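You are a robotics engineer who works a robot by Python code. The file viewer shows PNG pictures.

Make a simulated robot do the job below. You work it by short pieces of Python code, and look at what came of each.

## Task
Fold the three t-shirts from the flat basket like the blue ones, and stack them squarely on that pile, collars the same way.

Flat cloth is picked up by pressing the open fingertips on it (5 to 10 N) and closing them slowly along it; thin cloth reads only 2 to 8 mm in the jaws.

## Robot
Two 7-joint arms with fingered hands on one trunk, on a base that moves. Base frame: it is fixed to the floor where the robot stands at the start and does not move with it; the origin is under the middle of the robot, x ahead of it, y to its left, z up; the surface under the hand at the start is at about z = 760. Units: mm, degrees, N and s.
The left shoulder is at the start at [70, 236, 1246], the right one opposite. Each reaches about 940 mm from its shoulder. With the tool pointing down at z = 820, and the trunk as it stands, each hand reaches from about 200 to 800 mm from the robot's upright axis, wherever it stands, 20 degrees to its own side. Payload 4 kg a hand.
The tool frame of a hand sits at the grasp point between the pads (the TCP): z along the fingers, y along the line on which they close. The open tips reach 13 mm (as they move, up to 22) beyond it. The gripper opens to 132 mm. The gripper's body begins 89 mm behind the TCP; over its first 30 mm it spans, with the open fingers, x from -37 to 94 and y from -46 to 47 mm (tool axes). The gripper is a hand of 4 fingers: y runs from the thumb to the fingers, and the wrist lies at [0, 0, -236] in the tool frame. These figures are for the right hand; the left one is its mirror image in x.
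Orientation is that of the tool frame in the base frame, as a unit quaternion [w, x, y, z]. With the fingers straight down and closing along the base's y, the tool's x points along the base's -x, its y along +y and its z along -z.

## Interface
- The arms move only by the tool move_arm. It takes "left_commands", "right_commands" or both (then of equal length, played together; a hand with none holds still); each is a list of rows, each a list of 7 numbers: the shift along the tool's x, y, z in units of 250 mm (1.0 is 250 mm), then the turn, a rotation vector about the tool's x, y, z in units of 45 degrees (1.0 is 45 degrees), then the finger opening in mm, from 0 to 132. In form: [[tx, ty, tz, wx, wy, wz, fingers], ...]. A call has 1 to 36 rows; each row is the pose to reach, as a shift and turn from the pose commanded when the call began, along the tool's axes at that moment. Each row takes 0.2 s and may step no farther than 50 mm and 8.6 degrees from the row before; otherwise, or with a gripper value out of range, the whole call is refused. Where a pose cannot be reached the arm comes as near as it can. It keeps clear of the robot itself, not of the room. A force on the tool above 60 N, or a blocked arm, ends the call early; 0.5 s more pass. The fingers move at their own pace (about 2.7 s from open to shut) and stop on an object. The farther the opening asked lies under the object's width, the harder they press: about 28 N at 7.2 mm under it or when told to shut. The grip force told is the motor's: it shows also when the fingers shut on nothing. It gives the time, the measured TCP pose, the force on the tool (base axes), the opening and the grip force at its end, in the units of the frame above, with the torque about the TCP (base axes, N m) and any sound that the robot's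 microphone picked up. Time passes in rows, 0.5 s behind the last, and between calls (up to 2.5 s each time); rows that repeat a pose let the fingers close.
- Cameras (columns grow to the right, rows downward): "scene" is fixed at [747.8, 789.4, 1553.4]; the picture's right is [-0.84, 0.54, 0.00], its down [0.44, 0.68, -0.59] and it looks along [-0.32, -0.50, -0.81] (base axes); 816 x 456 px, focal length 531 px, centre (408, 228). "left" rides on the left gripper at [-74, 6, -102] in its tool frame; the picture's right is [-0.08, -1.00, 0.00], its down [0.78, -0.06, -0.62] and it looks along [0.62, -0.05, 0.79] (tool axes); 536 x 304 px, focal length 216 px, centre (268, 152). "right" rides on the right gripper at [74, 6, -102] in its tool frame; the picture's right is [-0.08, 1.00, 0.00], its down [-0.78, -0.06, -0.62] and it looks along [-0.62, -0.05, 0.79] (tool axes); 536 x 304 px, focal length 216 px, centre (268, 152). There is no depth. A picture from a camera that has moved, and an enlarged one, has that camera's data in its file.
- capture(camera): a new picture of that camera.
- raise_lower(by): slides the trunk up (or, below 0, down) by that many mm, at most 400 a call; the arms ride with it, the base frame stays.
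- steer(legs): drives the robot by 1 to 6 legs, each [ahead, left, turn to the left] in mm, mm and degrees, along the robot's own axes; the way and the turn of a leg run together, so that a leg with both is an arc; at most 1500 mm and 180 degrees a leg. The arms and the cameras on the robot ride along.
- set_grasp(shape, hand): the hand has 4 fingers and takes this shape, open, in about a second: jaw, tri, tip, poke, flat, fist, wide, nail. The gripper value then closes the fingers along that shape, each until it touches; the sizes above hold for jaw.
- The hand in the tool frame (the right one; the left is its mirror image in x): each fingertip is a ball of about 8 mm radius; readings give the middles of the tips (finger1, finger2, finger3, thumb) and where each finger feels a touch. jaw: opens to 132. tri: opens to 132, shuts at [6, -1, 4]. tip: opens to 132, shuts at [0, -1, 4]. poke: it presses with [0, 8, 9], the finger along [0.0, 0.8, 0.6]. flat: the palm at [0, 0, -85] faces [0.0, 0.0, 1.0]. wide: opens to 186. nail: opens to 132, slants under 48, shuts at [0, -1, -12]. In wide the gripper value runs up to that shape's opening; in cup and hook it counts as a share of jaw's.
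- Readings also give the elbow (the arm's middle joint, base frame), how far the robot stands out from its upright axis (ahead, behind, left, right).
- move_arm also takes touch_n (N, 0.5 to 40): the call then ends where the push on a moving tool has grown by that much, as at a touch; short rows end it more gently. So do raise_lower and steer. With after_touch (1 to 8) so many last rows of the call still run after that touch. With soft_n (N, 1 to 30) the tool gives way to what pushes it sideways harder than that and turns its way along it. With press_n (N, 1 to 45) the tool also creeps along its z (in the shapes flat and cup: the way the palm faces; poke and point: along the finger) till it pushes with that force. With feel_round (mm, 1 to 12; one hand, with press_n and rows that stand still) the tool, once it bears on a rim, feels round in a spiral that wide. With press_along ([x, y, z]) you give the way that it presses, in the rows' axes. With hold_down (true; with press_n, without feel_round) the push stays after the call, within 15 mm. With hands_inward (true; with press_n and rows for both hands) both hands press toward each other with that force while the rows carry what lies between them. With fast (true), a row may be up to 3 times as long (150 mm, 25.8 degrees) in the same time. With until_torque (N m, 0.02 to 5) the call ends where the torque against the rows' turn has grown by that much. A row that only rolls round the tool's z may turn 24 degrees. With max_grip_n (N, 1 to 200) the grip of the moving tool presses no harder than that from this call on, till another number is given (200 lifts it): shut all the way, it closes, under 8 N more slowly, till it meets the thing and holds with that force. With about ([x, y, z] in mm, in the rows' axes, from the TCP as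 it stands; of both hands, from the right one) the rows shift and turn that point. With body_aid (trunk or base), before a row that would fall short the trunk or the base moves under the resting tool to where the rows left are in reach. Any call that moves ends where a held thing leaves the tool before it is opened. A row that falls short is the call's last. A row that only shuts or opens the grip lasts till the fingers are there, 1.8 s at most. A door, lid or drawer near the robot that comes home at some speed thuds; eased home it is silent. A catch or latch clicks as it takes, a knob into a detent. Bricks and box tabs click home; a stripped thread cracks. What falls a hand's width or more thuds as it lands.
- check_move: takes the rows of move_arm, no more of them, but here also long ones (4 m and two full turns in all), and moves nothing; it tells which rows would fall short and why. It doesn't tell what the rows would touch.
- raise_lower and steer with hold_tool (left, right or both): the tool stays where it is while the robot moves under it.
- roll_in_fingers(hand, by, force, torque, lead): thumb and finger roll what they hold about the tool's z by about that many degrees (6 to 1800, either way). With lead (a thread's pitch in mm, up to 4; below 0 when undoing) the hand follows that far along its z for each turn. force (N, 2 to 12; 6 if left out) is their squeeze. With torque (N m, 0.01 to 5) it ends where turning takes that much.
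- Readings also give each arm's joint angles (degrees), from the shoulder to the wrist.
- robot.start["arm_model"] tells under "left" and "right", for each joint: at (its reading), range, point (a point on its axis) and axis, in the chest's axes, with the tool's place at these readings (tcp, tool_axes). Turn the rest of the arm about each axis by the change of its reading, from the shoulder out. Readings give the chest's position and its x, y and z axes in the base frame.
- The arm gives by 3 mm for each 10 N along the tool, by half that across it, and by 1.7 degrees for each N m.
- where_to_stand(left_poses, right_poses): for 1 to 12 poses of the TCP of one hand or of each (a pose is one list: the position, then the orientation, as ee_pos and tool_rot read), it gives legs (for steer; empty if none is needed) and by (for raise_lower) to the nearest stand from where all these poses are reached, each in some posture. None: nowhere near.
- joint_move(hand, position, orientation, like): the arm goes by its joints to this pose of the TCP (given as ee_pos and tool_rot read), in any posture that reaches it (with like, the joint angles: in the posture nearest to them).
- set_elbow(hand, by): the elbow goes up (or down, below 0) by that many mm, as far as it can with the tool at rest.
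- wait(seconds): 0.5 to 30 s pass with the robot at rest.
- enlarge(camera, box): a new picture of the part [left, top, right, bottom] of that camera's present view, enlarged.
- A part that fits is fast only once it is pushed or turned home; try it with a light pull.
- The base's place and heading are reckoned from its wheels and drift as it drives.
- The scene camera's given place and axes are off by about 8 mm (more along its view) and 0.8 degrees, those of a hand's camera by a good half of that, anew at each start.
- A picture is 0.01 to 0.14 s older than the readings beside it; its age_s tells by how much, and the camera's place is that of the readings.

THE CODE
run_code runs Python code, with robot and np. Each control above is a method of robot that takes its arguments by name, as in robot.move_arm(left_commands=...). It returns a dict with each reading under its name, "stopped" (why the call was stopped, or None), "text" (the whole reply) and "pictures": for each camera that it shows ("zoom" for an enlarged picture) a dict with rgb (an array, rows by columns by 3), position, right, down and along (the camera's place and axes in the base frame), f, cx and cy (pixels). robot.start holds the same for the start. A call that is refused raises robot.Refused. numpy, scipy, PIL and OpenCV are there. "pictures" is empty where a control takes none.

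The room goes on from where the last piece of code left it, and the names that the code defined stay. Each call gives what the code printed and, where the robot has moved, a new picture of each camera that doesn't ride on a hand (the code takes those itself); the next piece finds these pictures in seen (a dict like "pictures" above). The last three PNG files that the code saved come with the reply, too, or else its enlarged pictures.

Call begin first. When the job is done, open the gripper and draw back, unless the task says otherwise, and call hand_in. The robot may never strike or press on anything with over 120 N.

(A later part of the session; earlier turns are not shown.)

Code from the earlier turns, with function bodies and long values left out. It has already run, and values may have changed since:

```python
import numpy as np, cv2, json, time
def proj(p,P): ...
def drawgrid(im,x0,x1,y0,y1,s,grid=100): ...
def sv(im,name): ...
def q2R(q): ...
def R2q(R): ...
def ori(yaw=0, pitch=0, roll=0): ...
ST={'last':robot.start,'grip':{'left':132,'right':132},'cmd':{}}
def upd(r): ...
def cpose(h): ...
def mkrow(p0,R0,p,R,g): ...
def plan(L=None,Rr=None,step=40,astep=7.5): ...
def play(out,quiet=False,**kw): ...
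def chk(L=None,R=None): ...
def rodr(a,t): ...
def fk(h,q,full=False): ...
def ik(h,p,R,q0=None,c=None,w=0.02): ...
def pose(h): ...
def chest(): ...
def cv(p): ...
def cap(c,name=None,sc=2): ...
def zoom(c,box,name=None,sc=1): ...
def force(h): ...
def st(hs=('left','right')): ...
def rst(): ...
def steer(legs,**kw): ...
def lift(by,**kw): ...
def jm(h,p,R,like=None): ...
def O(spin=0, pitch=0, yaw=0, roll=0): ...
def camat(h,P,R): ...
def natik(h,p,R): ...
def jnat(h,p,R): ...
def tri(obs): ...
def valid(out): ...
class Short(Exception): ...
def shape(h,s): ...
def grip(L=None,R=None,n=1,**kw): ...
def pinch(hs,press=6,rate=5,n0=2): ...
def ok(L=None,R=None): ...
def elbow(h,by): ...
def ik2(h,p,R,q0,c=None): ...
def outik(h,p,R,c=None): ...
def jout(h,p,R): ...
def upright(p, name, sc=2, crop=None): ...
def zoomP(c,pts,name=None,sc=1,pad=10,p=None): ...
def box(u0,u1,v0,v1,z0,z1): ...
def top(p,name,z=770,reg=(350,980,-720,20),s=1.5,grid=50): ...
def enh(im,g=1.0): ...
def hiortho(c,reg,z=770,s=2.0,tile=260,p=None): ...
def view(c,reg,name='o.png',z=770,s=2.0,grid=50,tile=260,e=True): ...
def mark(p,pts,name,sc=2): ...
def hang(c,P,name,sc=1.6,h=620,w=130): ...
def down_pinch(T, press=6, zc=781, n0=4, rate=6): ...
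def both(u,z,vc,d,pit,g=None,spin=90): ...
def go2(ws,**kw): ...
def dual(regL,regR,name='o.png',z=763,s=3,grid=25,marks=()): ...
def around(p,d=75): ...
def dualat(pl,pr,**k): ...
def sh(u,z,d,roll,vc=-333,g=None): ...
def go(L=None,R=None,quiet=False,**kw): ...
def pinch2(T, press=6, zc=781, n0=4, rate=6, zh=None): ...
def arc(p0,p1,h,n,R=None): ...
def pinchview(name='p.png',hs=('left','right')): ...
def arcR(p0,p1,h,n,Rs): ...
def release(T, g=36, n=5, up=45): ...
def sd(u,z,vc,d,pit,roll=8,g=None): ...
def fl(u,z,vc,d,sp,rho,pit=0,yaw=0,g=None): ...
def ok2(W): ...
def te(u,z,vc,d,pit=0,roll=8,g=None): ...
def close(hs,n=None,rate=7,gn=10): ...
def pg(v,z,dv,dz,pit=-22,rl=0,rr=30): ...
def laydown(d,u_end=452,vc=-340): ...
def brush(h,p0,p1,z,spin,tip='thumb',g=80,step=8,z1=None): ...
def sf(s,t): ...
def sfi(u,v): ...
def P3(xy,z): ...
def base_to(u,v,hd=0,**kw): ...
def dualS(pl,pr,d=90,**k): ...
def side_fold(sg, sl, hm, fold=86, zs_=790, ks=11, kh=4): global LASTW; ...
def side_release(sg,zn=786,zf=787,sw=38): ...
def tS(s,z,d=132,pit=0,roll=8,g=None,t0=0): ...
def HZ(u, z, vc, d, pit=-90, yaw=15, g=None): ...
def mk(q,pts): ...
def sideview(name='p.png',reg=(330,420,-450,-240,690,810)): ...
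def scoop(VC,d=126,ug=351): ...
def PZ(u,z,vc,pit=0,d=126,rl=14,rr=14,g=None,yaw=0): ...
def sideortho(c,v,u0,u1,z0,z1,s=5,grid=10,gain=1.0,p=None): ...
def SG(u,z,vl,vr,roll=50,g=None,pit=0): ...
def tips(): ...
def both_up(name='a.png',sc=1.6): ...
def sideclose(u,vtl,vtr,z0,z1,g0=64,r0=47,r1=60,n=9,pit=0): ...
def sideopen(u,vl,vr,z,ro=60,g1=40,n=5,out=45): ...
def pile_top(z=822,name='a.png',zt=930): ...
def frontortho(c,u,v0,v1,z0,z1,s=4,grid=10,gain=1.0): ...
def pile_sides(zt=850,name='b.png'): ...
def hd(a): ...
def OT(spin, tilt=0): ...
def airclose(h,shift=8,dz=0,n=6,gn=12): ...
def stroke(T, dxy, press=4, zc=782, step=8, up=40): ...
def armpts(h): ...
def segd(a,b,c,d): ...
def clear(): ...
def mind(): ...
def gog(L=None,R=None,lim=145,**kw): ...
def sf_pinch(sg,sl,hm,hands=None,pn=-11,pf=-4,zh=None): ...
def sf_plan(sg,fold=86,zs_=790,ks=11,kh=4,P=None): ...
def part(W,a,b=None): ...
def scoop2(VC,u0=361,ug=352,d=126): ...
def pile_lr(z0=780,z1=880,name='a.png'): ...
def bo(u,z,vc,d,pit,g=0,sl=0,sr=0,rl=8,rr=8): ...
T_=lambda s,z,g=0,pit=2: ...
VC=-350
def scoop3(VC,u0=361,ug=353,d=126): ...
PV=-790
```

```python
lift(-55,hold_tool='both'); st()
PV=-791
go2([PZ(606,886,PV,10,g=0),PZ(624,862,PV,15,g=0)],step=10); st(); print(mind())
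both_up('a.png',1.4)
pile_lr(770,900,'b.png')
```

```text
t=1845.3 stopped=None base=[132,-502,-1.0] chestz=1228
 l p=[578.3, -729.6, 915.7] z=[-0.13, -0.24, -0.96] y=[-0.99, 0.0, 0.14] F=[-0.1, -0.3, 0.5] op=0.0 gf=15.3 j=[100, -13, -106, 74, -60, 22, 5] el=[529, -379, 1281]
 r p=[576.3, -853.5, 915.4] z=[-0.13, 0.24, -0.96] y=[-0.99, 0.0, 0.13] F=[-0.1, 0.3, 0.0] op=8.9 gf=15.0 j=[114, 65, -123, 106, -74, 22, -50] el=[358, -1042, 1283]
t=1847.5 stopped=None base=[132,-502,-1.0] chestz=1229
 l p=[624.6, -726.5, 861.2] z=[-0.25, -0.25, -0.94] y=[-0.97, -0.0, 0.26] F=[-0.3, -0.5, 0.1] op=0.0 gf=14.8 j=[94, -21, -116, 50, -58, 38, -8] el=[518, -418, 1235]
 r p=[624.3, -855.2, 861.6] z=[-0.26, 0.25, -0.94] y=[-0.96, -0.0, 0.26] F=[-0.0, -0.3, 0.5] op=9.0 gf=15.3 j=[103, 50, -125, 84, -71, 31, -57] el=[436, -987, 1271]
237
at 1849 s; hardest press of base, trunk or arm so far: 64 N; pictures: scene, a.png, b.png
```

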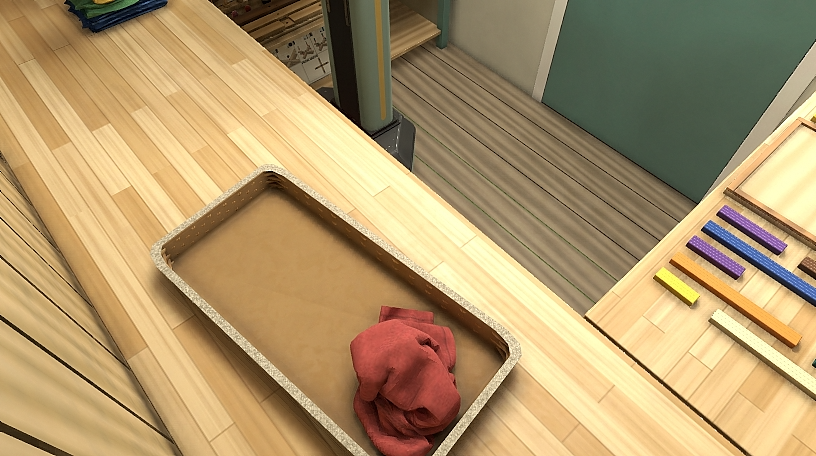

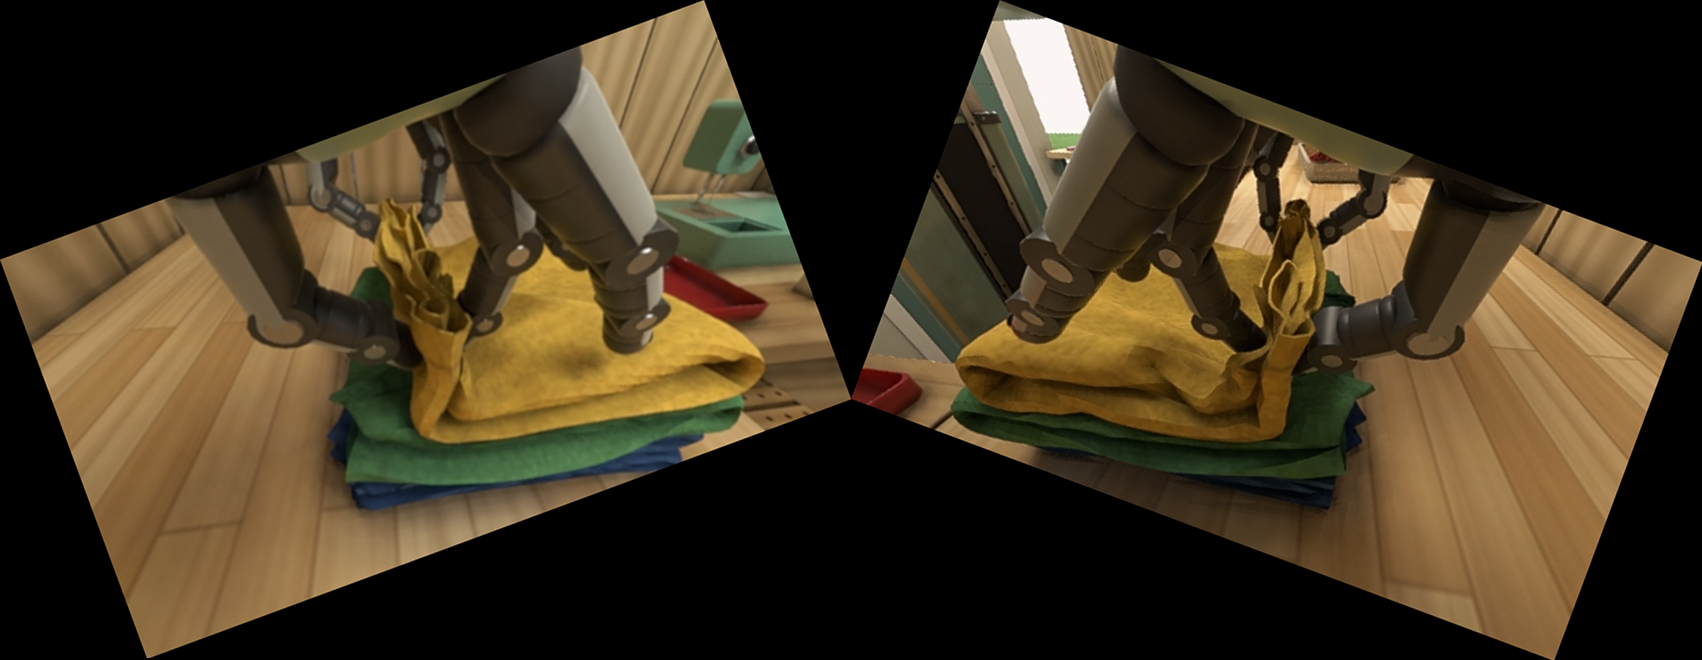

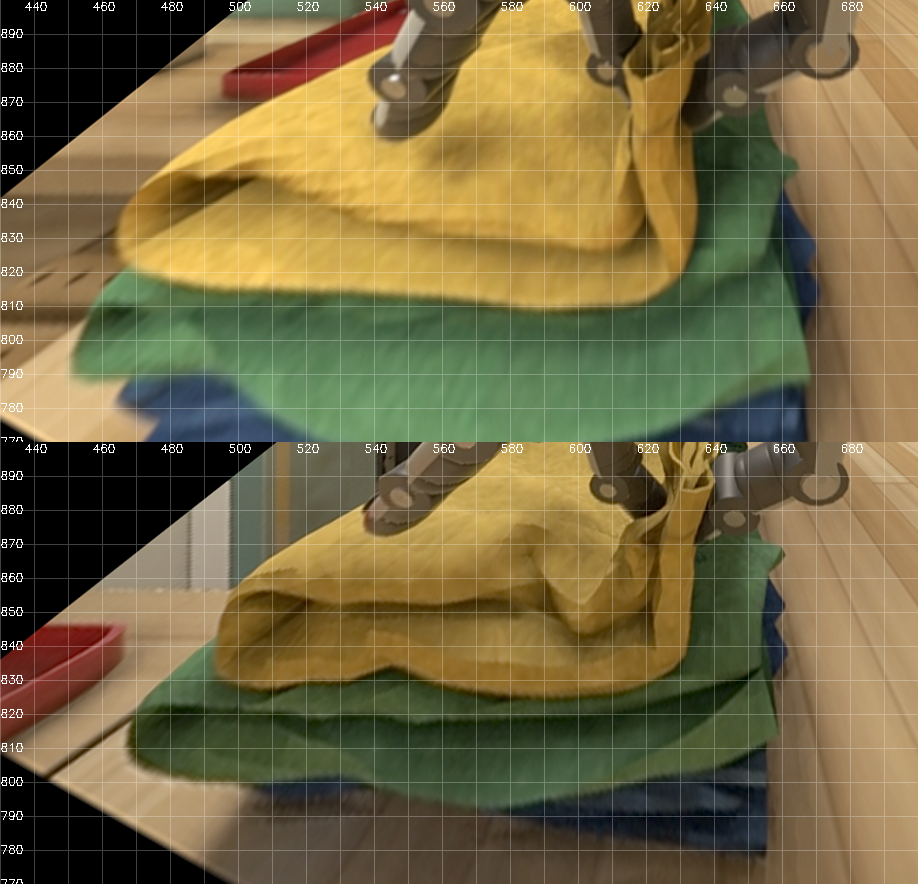

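```python
go2([PZ(606,890,PV,10,g=0),PZ(578,925,PV,8,g=0)],step=14)
lift(55,hold_tool='both')
go2([PZ(540,970,PV,8,g=0),PZ(500,1005,PV,8,g=0),PZ(466,1022,PV,8,g=0)],step=14); upd(robot.wait(seconds=1))
go2([PZ(463,1008,PV,8,g=0),PZ(463,997,PV,8,g=0),PZ(497,986,PV,8,g=0),PZ(535,952,PV,8,g=0),PZ(572,914,PV,8,g=0)],step=12)
lift(-55,hold_tool='both')
go2([PZ(594,886,PV,10,g=0),PZ(610,860,PV,15,g=0)],step=10); st(); print(mind())
both_up('a.png',1.4)
pile_lr(770,900,'b.png')
```

```text
t=1864.3 stopped=None base=[132,-502,-1.0] chestz=1233
 l p=[611.4, -728.5, 859.6] z=[-0.25, -0.24, -0.94] y=[-0.97, -0.0, 0.26] F=[0.2, 0.6, -0.2] op=0.0 gf=14.9 j=[93, -20, -115, 52, -58, 35, -7] el=[517, -416, 1235]
 r p=[609.7, -854.0, 861.9] z=[-0.25, 0.25, -0.94] y=[-0.97, -0.0, 0.25] F=[-0.5, 0.2, -0.1] op=8.9 gf=15.0 j=[104, 52, -126, 89, -70, 29, -55] el=[424, -1001, 1272]
232
at 1865 s; hardest press of base, trunk or arm so far: 64 N; pictures: scene, a.png, b.png
```

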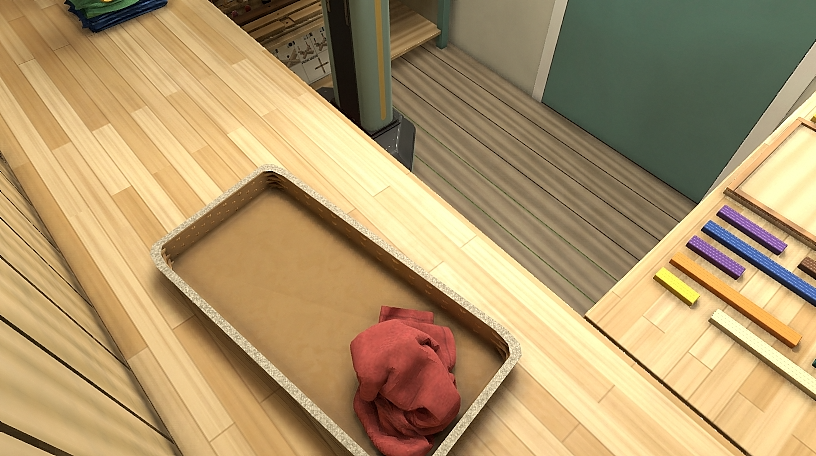

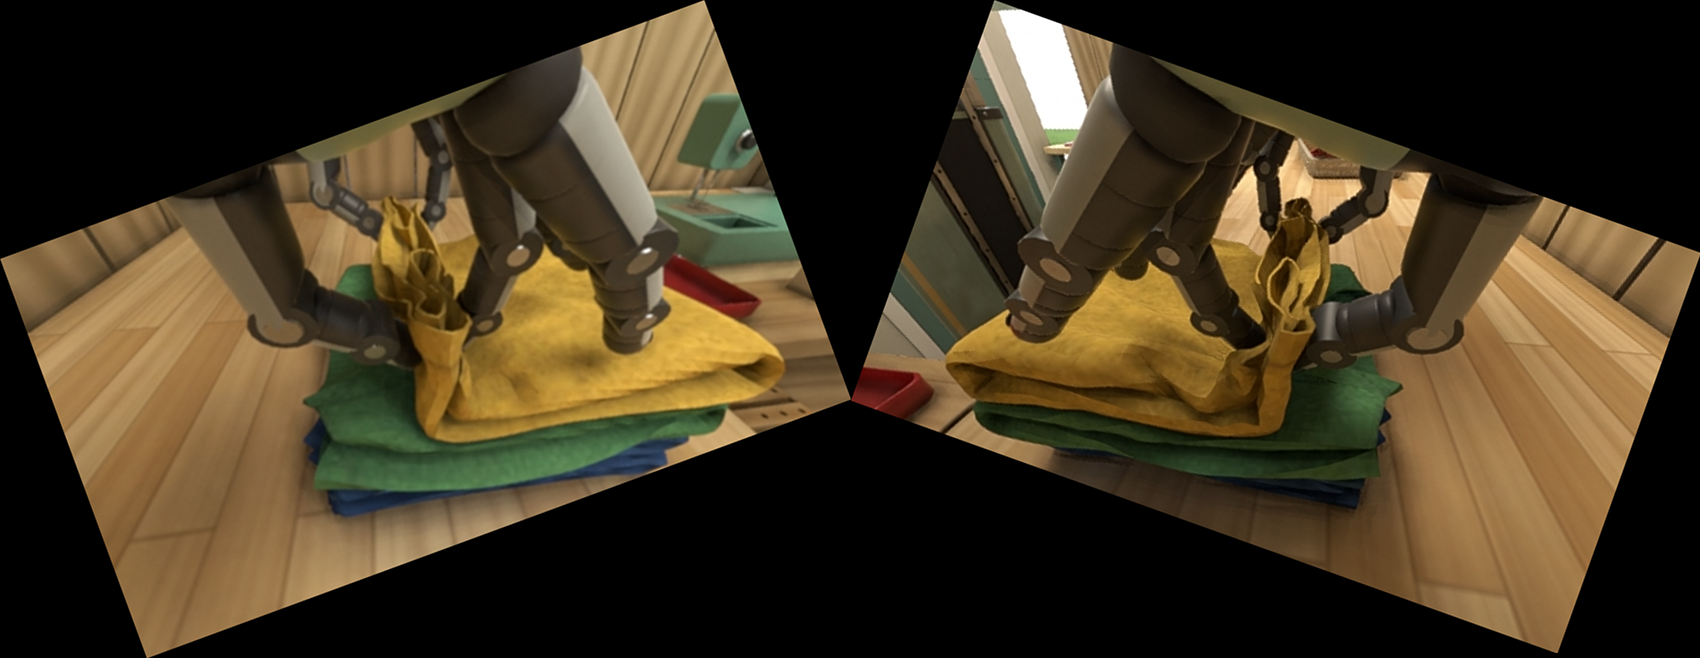

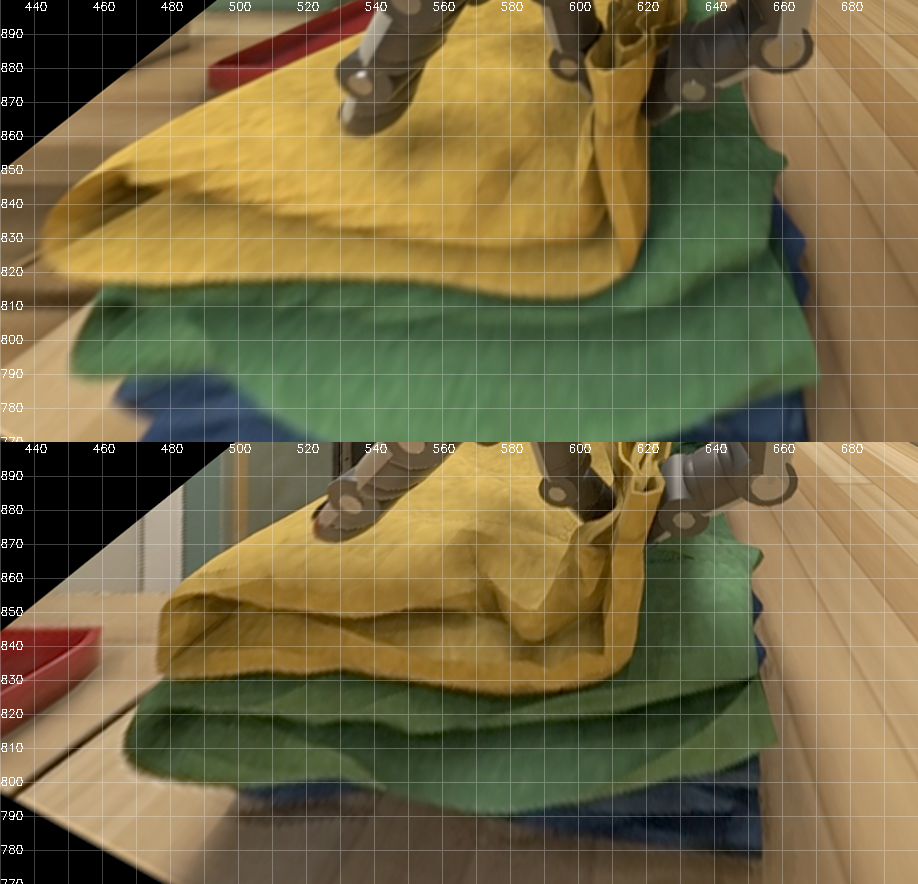

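```python
go2([PZ(613,860,PV,15,g=10),PZ(618,860,PV,14,g=20),PZ(626,861,PV,13,g=30),PZ(636,862,PV,12,g=38),PZ(650,863,PV,10,g=42),PZ(664,864,PV,8,g=42),PZ(678,864,PV,6,g=42),PZ(690,866,PV,4,g=42),PZ(695,885,PV,3,g=42),PZ(690,915,PV,0,g=42)],step=14); st()
both_up('b.png',1.4)
go2([PZ(620,950,PV+30,0,d=300,g=100,rl=12,rr=12)],step=40)
pile_top(z=848,name='a.png',zt=965)
```

```text
Traceback (most recent call last):
  File "code311", line 1, in <module>
    go2([PZ(613,860,PV,15,g=10),PZ(618,860,PV,14,g=20),PZ(626,861,PV,13,g=30),PZ(636,862,PV,12,g=38),PZ(650,863,PV,10,g=42),PZ(664,864,PV,8,g=42),PZ(678,864,PV,6,g=42),PZ(690,866,PV,4,g=42),PZ(695,885,PV,3,g=42),PZ(690,915,PV,0,g=42)],step=14); st()
    ~~~^^^^^^^^^^^^^^^^^^^^^^^^^^^^^^^^^^^^^^^^^^^^^^^^^^^^^^^^^^^^^^^^^^^^^^^^^^^^^^^^^^^^^^^^^^^^^^^^^^^^^^^^^^^^^^^^^^^^^^^^^^^^^^^^^^^^^^^^^^^^^^^^^^^^^^^^^^^^^^^^^^^^^^^^^^^^^^^^^^^^^^^^^^^^^^^^^^^^^^^^^^^^^^^^^^^^^^^^^^^^^^^^^^^^^^^^^^^^
  File "code36", line 6, in go2
    return go(L=[w[0] for w in ws],R=[w[1] for w in ws],**kw)
  File "code47", line 4, in go
    r=_go(L=L,R=R,quiet=quiet,**kw)
  File "code10", line 8, in go
    raise Short(r['text'].split('\n')[0][:400]+' || '+' '.join(l[:400] for l in r['text'].split('\n')[1:] if 'fall short' in l))
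Short: left hand would fall short: row 7, 8, 9, 10 (row 7: joint 2 at its end (1 is at the shoulder); short by 11.0 mm and 1.0 degrees; another posture of the arm reaches the last pose; with body_aid the robot looks for a place from which the rows are in reach) ||
at 1865 s; hardest press of base, trunk or arm so far: 64 N; pictures: scene
```

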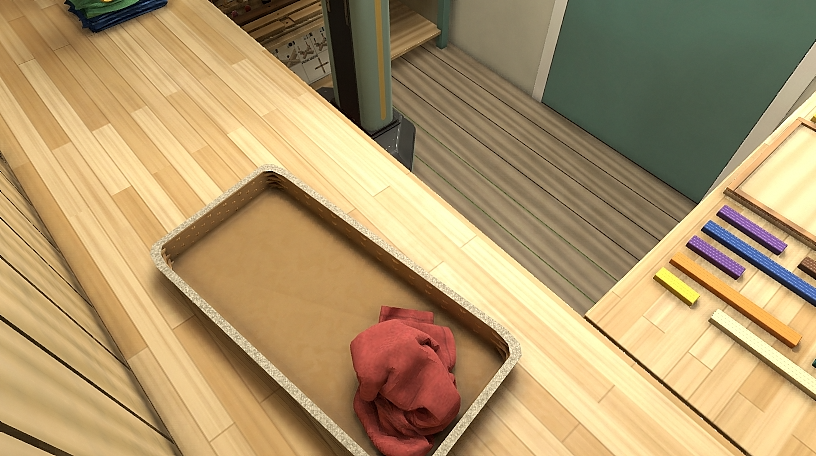

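```python
steer([[60,0,0]],hold_tool='both'); st(); print(mind())
go2([PZ(613,860,PV,15,g=10),PZ(618,860,PV,14,g=20),PZ(626,861,PV,13,g=30),PZ(636,862,PV,12,g=38),PZ(650,863,PV,10,g=42),PZ(664,864,PV,8,g=42),PZ(678,864,PV,6,g=42),PZ(690,866,PV,4,g=42),PZ(695,885,PV,3,g=42),PZ(690,915,PV,0,g=42)],step=14); st()
both_up('b.png',1.4)
go2([PZ(620,950,PV+30,0,d=300,g=100,rl=12,rr=12)],step=40)
base_to(130,-502)
pile_top(z=848,name='a.png',zt=965)
```

```text
t=1866.5 stopped=None base=[195,-501,-1.1] chestz=1231
 l p=[610.0, -728.1, 858.4] z=[-0.25, -0.24, -0.94] y=[-0.97, 0.0, 0.26] F=[1.5, 0.2, 0.5] op=0.0 gf=14.9 j=[92, -14, -108, 70, -59, 23, 2] el=[594, -386, 1231]
 r p=[608.7, -854.3, 860.5] z=[-0.25, 0.25, -0.94] y=[-0.97, -0.0, 0.26] F=[1.0, 0.7, -0.2] op=8.9 gf=14.6 j=[106, 62, -125, 102, -71, 23, -51] el=[436, -1035, 1268]
235
t=1870.3 stopped=None base=[195,-501,-1.1] chestz=1231
 l p=[689.3, -730.6, 915.6] z=[-0.0, -0.24, -0.97] y=[-1.0, -0.0, 0.0] F=[-0.0, 1.0, 0.6] op=42.3 gf=0.1 j=[101, -14, -108, 69, -60, 17, 0] el=[585, -387, 1282]
 r p=[691.2, -855.8, 914.2] z=[-0.0, 0.24, -0.97] y=[-1.0, -0.0, 0.0] F=[-1.0, -0.5, 0.6] op=41.1 gf=0.2 j=[112, 63, -122, 102, -68, 18, -52] el=[429, -1034, 1288]
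t=1878.5 stopped=None base=[128,-504,-1.0] chestz=1234
 l p=[560.2, -480.1, 999.3] z=[0.0, -0.17, -0.98] y=[-0.77, -0.63, 0.11] F=[-0.5, -0.2, 0.1] op=79.3 gf=0.1 j=[111, 27, -101, 119, -70, 15, 46] el=[509, -144, 1345]
 r p=[505.1, -789.8, 964.8] z=[-0.0, -0.0, -1.0] y=[-0.0, 1.0, -0.0] F=[0.2, 0.5, -0.7] op=130.7 gf=0.2 j=[124, 60, -121, 136, -78, 11, 71] el=[361, -1030, 1330]
at 1879 s; hardest press of base, trunk or arm so far: 64 N; pictures: scene, b.png, a.png
```

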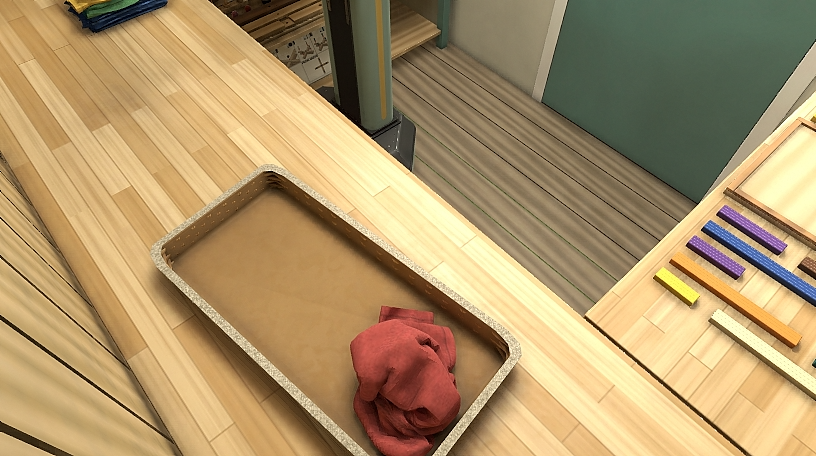

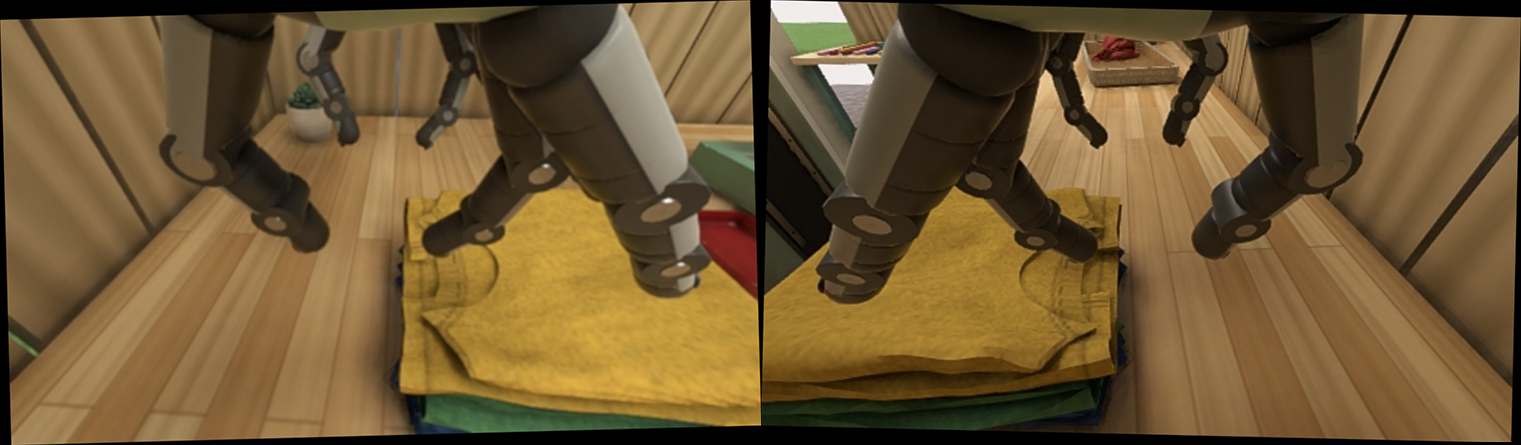

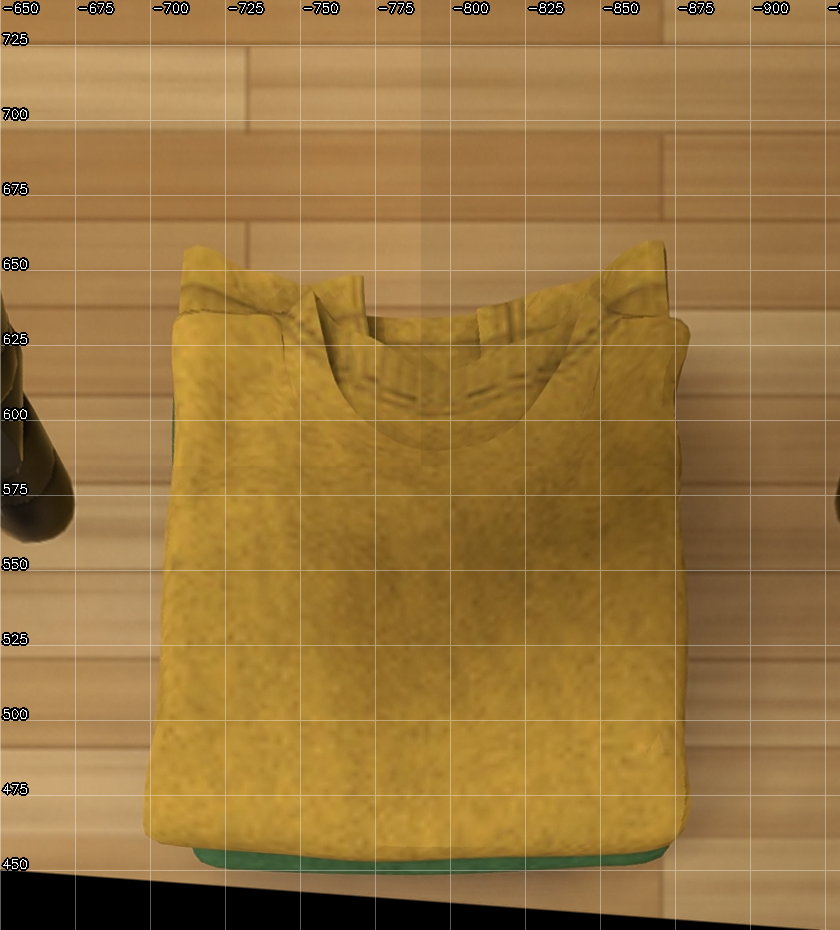

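```python
go(R=[([520,-830,1000],O(20,0,0,roll=10),132)],step=40)
pile_sides(zt=880,name='b.png')
both_up('a.png',1.4)
```

```text
t=1883.2 stopped=None base=[128,-504,-1.0] chestz=1232
 l p=[571.3, -590.1, 815.6] z=[-0.0, -0.57, -0.82] y=[-1.0, -0.0, 0.0] F=[-0.0, -0.3, -0.5] op=132.0 gf=0.0 j=[83, 25, -111, 107, -34, -6, -15] el=[525, -151, 1181]
 r p=[569.0, -989.5, 814.1] z=[-0.0, 0.58, -0.82] y=[-1.0, -0.0, 0.0] F=[-0.4, -0.5, -0.4] op=130.7 gf=0.1 j=[92, 72, -124, 72, -59, 45, -88] el=[318, -1062, 1220]
at 1883 s; hardest press of base, trunk or arm so far: 64 N; pictures: scene, b.png, a.png
```

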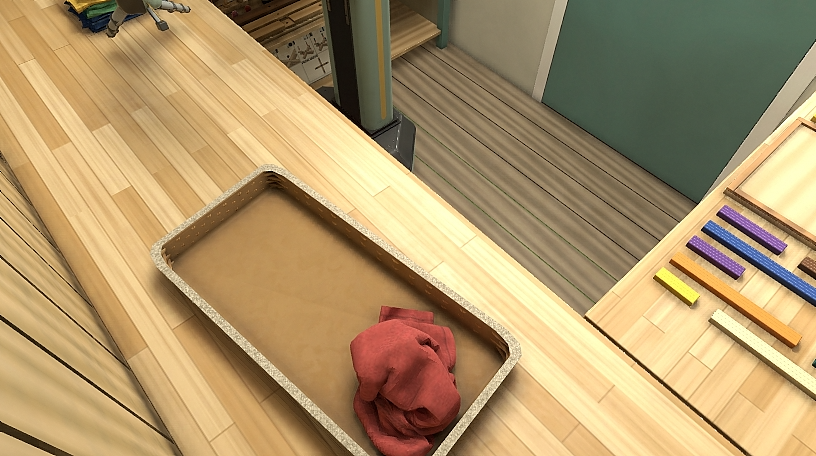

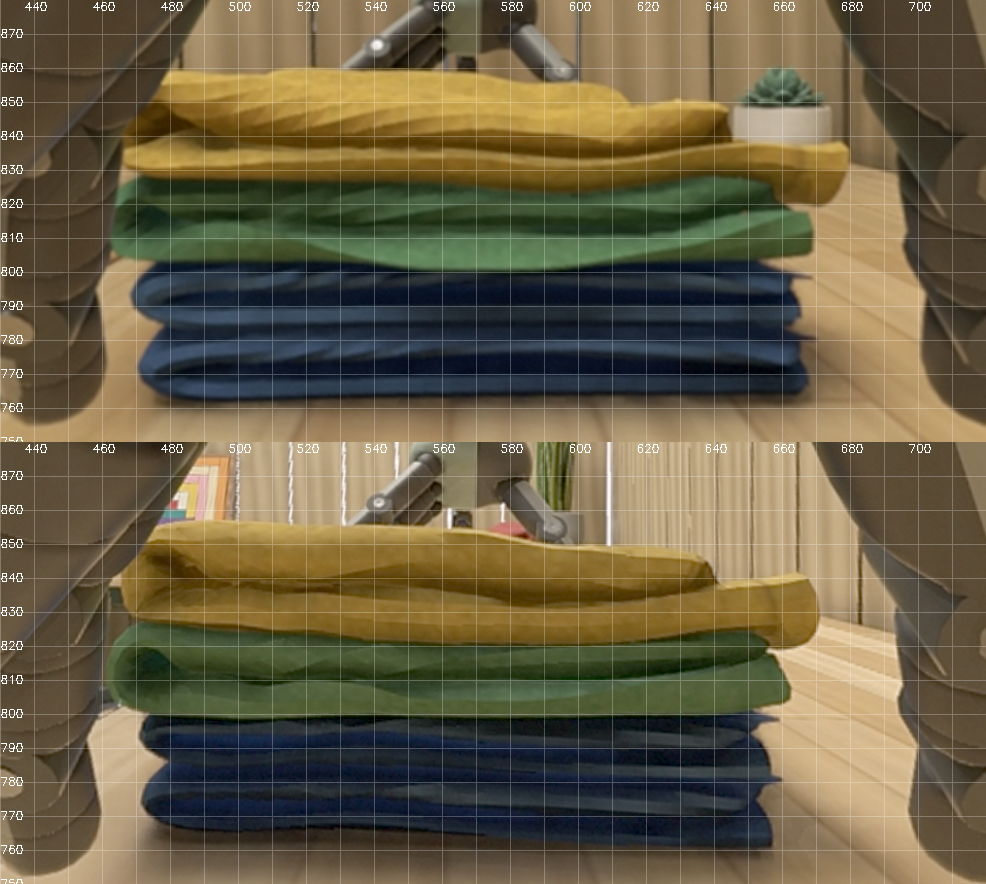

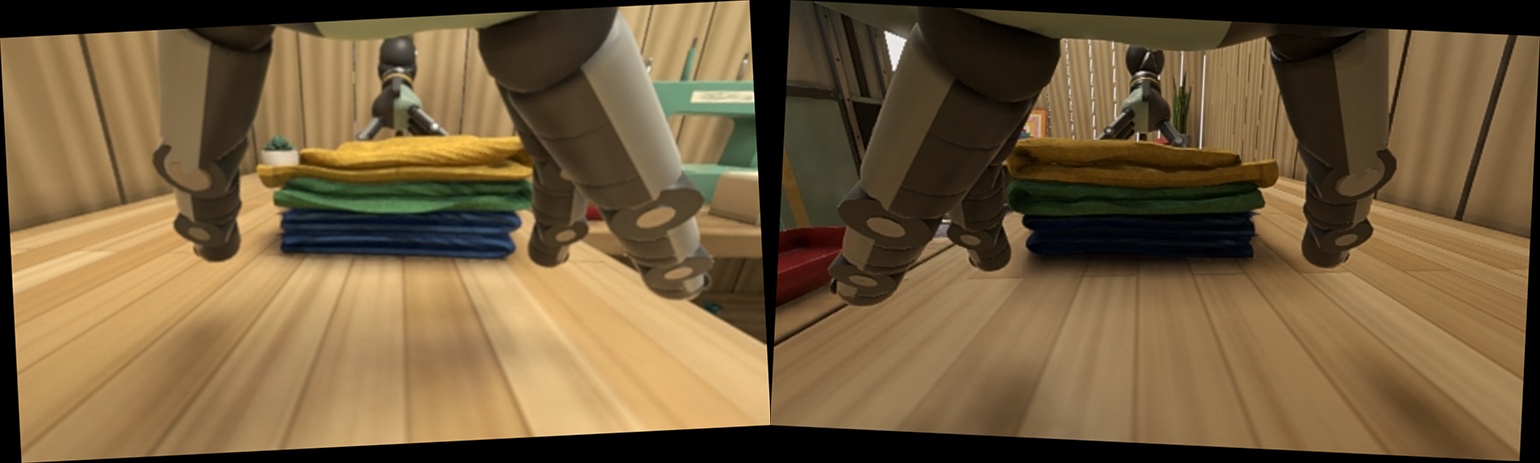

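```python
go(L=[([570,-590,870],O(90,0,0,roll=-35),60),([570,-620,950],O(90,5,0,roll=-20),30)],R=[([570,-990,900],O(90,0,0,roll=35),60),([570,-920,960],O(90,5,0,roll=20),30)],step=40)
base_to(190,-502)
go2([PZ(612,920,PV,12,d=124,g=12),PZ(614,878,PV,12,d=124,g=12)],step=25); st(); print(mind())
for z in (866,858,853):
    go2([PZ(614,z,PV,12,d=124,g=12)]*3,step=8); print(z,np.round(force('left'),1),np.round(force('right'),1))
both_up('a.png',1.4)
pile_lr(780,900,'b.png')
```

```text
t=1889.8 stopped=None base=[186,-498,-1.1] chestz=1230
 l p=[613.7, -728.5, 878.2] z=[-0.2, -0.24, -0.95] y=[-0.98, -0.0, 0.21] F=[0.3, 0.1, -0.3] op=11.5 gf=0.1 j=[95, -14, -107, 73, -59, 22, 4] el=[592, -383, 1250]
 r p=[614.3, -851.6, 877.4] z=[-0.2, 0.24, -0.95] y=[-0.98, -0.0, 0.2] F=[-0.4, -0.5, -0.2] op=12.1 gf=0.1 j=[107, 64, -121, 105, -73, 21, -50] el=[423, -1039, 1262]
230
866 [ 0.4 -0.9  0.2] [-0.4  1.2 -0.4]
858 [-0.2 -0.3 -0.6] [ 0.4  0.1 -0.1]
853 [ 0.3 -0.3 -0.1] [ 0.3 -0.2 -1.4]
at 1893 s; hardest press of base, trunk or arm so far: 64 N; pictures: scene, a.png, b.png
```

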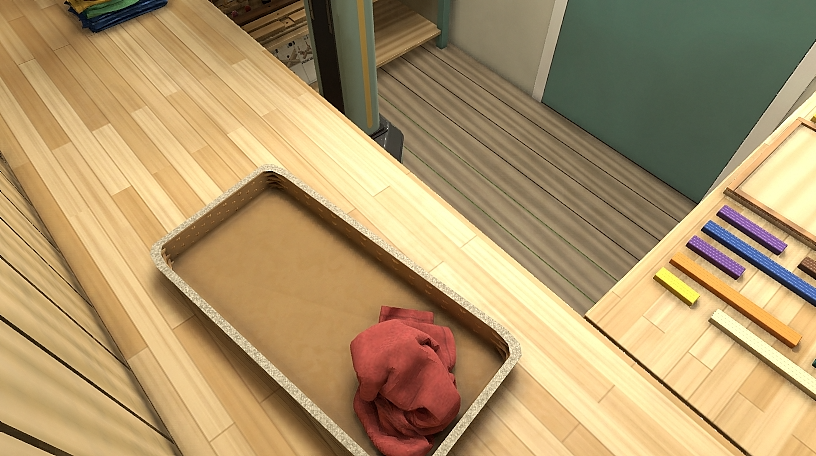

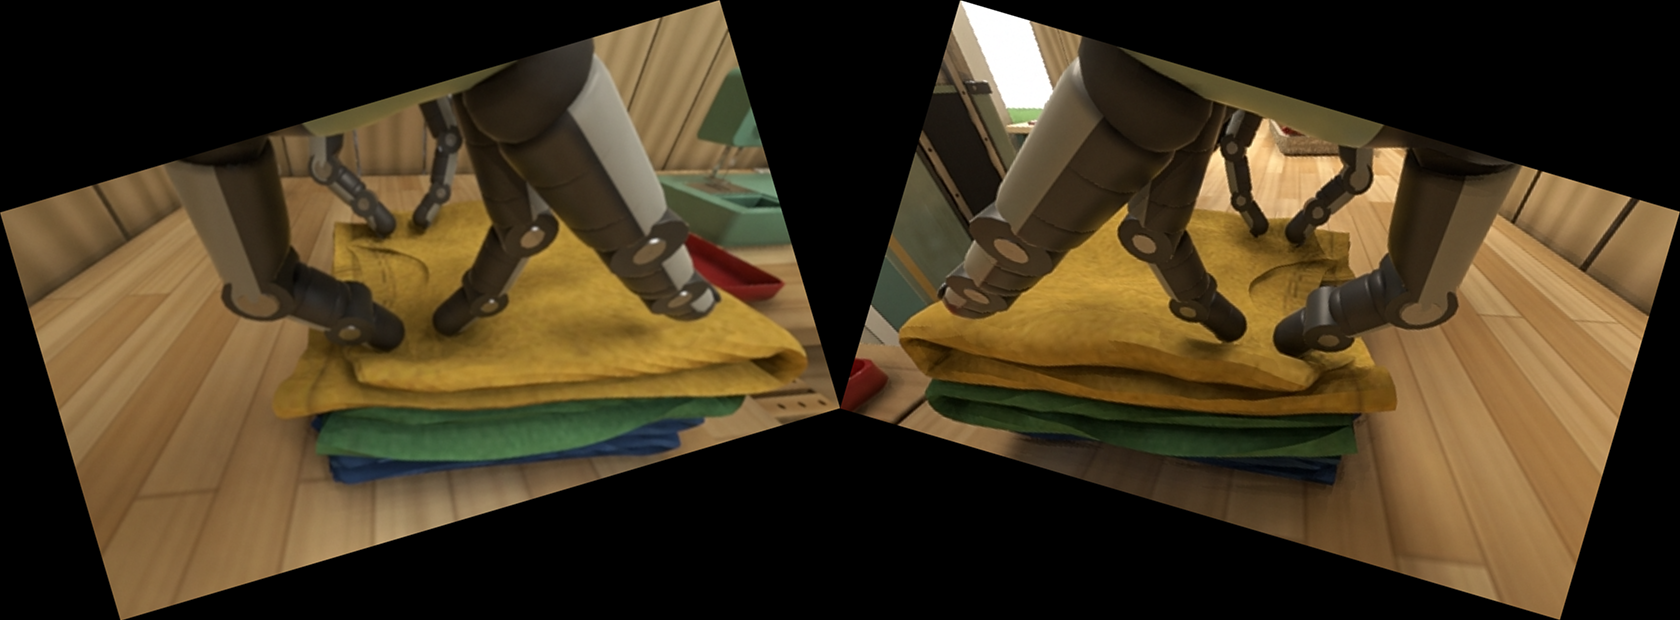

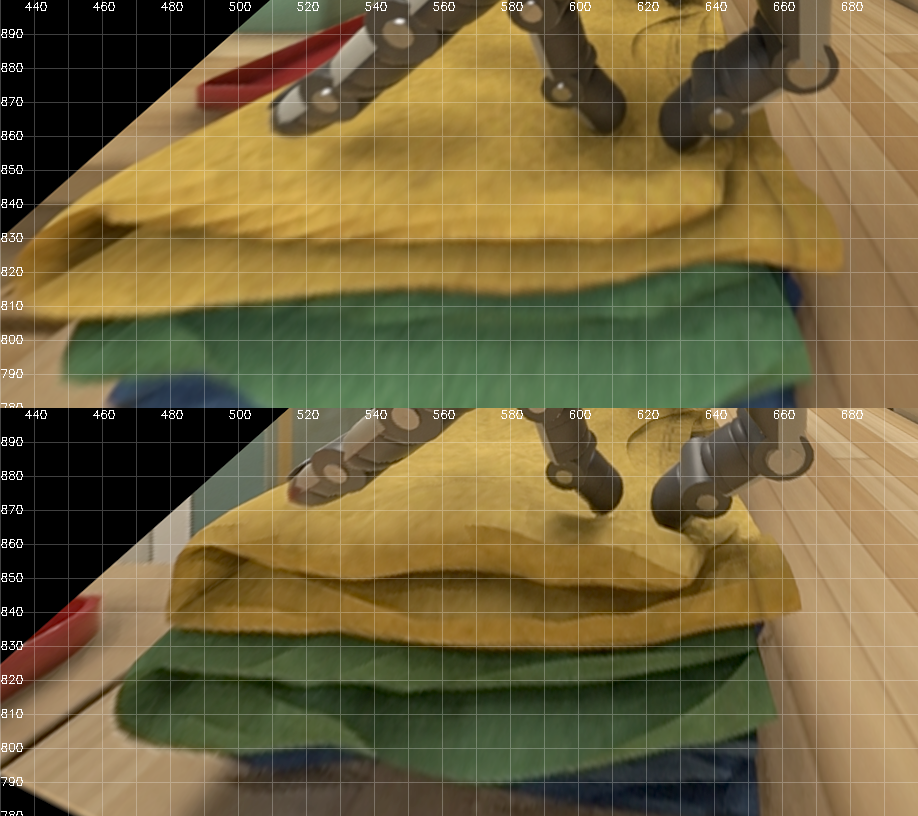

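```python
go2([PZ(614,849,PV,12,d=124,g=12)]*3,step=8); print(np.round(force('left'),1),np.round(force('right'),1))
go2([PZ(630,849,PV,12,d=124,g=12)]*3,step=3); print(np.round(force('left'),1),np.round(force('right'),1))
both_up('a.png',1.4)
pile_lr(780,900,'b.png')
```

```text
[ 0.2 -0.  -0.3] [-0.4  0.4 -0.4]
[ 0.2  0.3 -0.1] [ 0.1  0.6 -0.4]
at 1896 s; hardest press of base, trunk or arm so far: 64 N; pictures: scene, a.png, b.png
```

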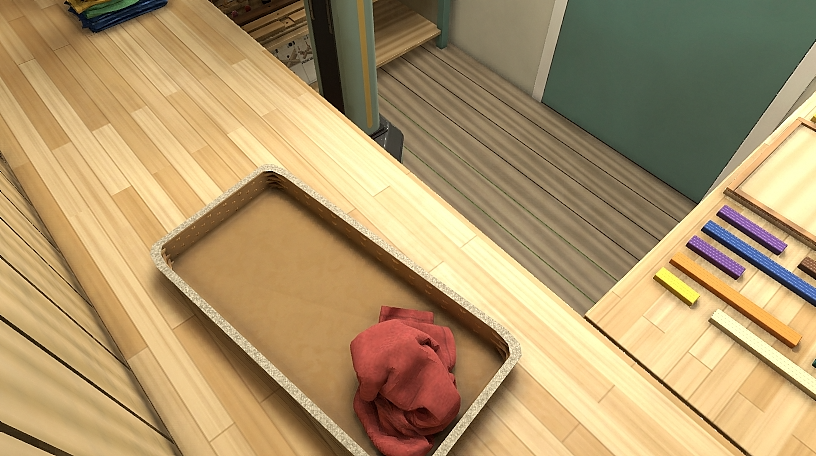

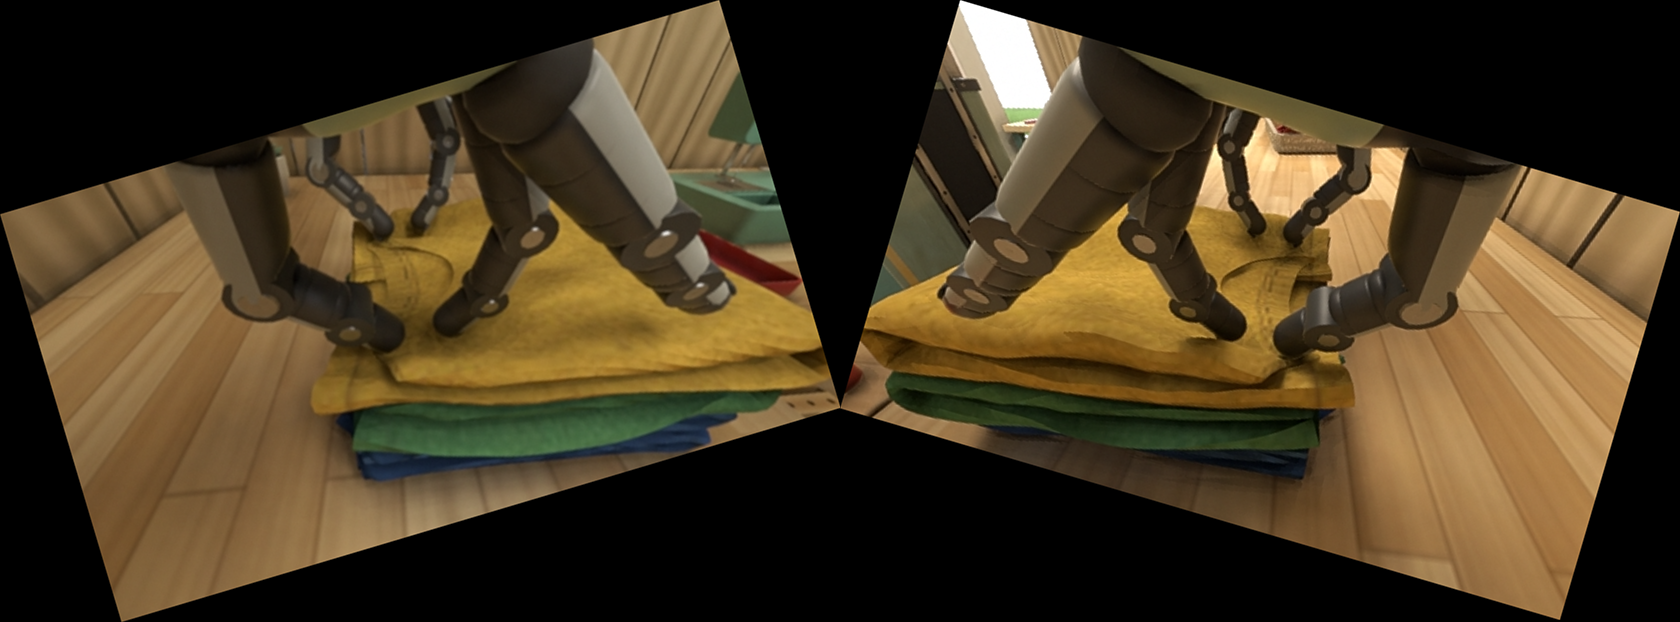

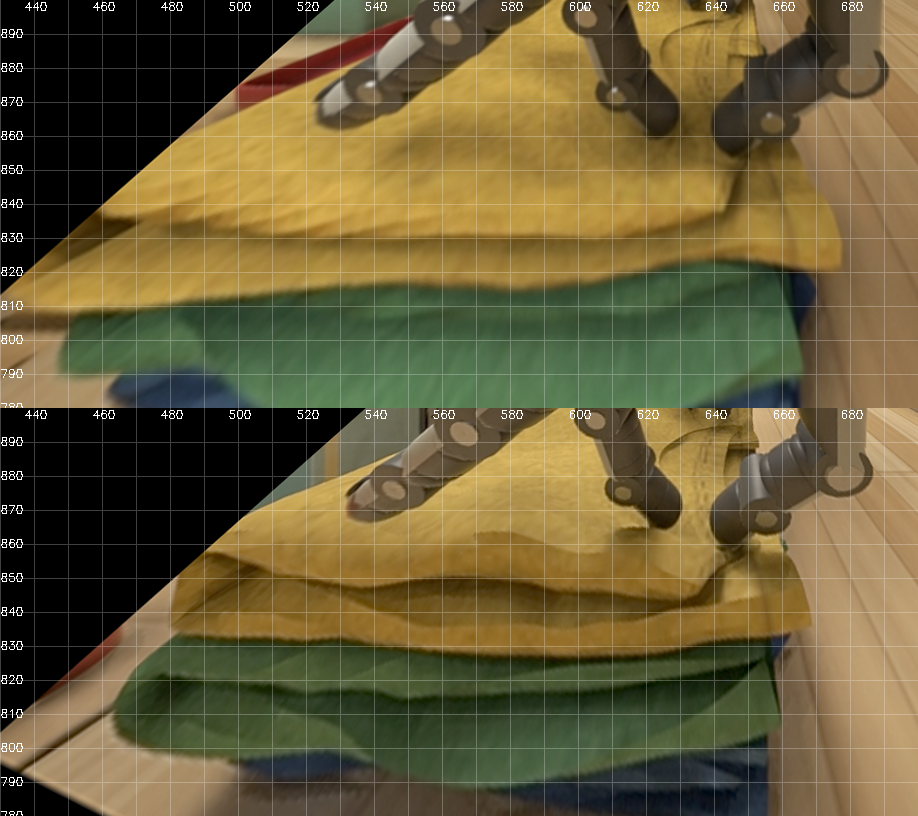

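```python
go2([PZ(630,875,PV,8,d=128,g=25),PZ(630,875,PV,8,d=128,g=40),PZ(630,875,PV,8,d=128,g=40)],step=12)
go2([PZ(630,845,PV,8,d=128,g=40)]*2,step=8); print(np.round(force('left'),1),np.round(force('right'),1))
pile_lr(780,900,'c.png')
go2([PZ(630,845,PV,8,d=128,g=g) for g in (34,28,22,16,10,4,0,0,0,0)],check=False,max_grip_n=12); st()
go2([PZ(632,868,PV,8,d=128,g=0)],step=6); st()
both_up('a.png',1.4)
pile_lr(780,900,'b.png')
```

```text
[-0.2  0.5 -0.4] [-0.3  0.5  0.1]
t=1902.9 stopped=None base=[186,-498,-1.1] chestz=1230
 l p=[631.3, -728.2, 846.4] z=[-0.14, -0.24, -0.96] y=[-0.99, 0.0, 0.14] F=[-0.2, 0.0, 0.6] op=8.6 gf=12.5 j=[94, -15, -112, 72, -55, 18, 3] el=[592, -389, 1242]
 r p=[631.7, -853.6, 844.5] z=[-0.14, 0.24, -0.96] y=[-0.99, 0.0, 0.14] F=[-0.2, 0.2, -0.6] op=6.0 gf=11.8 j=[103, 64, -122, 103, -67, 17, -52] el=[425, -1037, 1256]
!! left off by 12.0 0.1
!! right off by 12.5 0.4
STOP: stopped in row 4 (right hand): the held thing left the tool; the commanded pose is now the measured one []
Traceback (most recent call last):
  File "code316", line 5, in <module>
    go2([PZ(632,868,PV,8,d=128,g=0)],step=6); st()
    ~~~^^^^^^^^^^^^^^^^^^^^^^^^^^^^^^^^^^^^^
  File "code36", line 6, in go2
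    return go(L=[w[0] for w in ws],R=[w[1] for w in ws],**kw)
  File "code47", line 5, in go
    if r['stopped'] and 'touch_n' not in kw: raise Short('stopped: '+str(r['stopped']))
                                             ^^^^^^^^^^^^^^^^^^^^^^^^^^^^^^^^^^^^^^^^^^
Short: stopped: stopped in row 4 (right hand): the held thing left the tool; the commanded pose is now the measured one
at 1904 s; hardest press of base, trunk or arm so far: 64 N; pictures: scene, c.png
```

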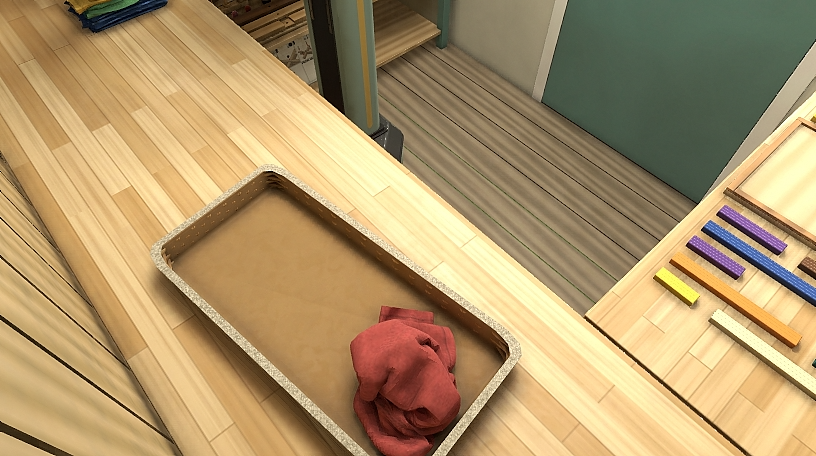

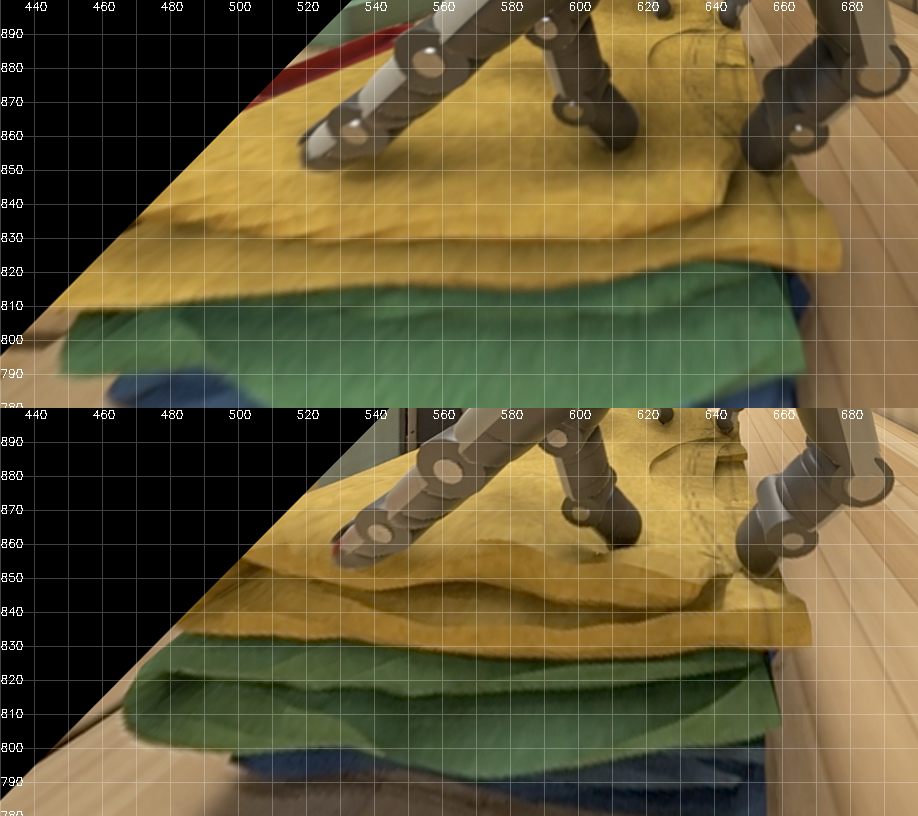

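```python
st()
both_up('a.png',1.4)
pile_lr(780,900,'b.png')
```

```text
t=1904.2 stopped=stopped in row 4 (right hand): the held thing left the tool; the commanded pose is now the measured one base=[186,-498,-1.1] chestz=1230
 l p=[630.2, -727.1, 856.1] z=[-0.14, -0.24, -0.96] y=[-0.99, 0.0, 0.14] F=[-1.3, -0.9, 0.4] op=8.8 gf=12.0 j=[95, -14, -111, 72, -56, 19, 4] el=[591, -385, 1247]
 r p=[631.2, -855.7, 855.5] z=[-0.14, 0.24, -0.96] y=[-0.99, 0.0, 0.14] F=[-0.7, -0.2, 0.0] op=0.2 gf=5.2 j=[104, 64, -121, 103, -68, 17, -52] el=[425, -1042, 1258]
at 1906 s; hardest press of base, trunk or arm so far: 64 N; pictures: a.png, b.png
```

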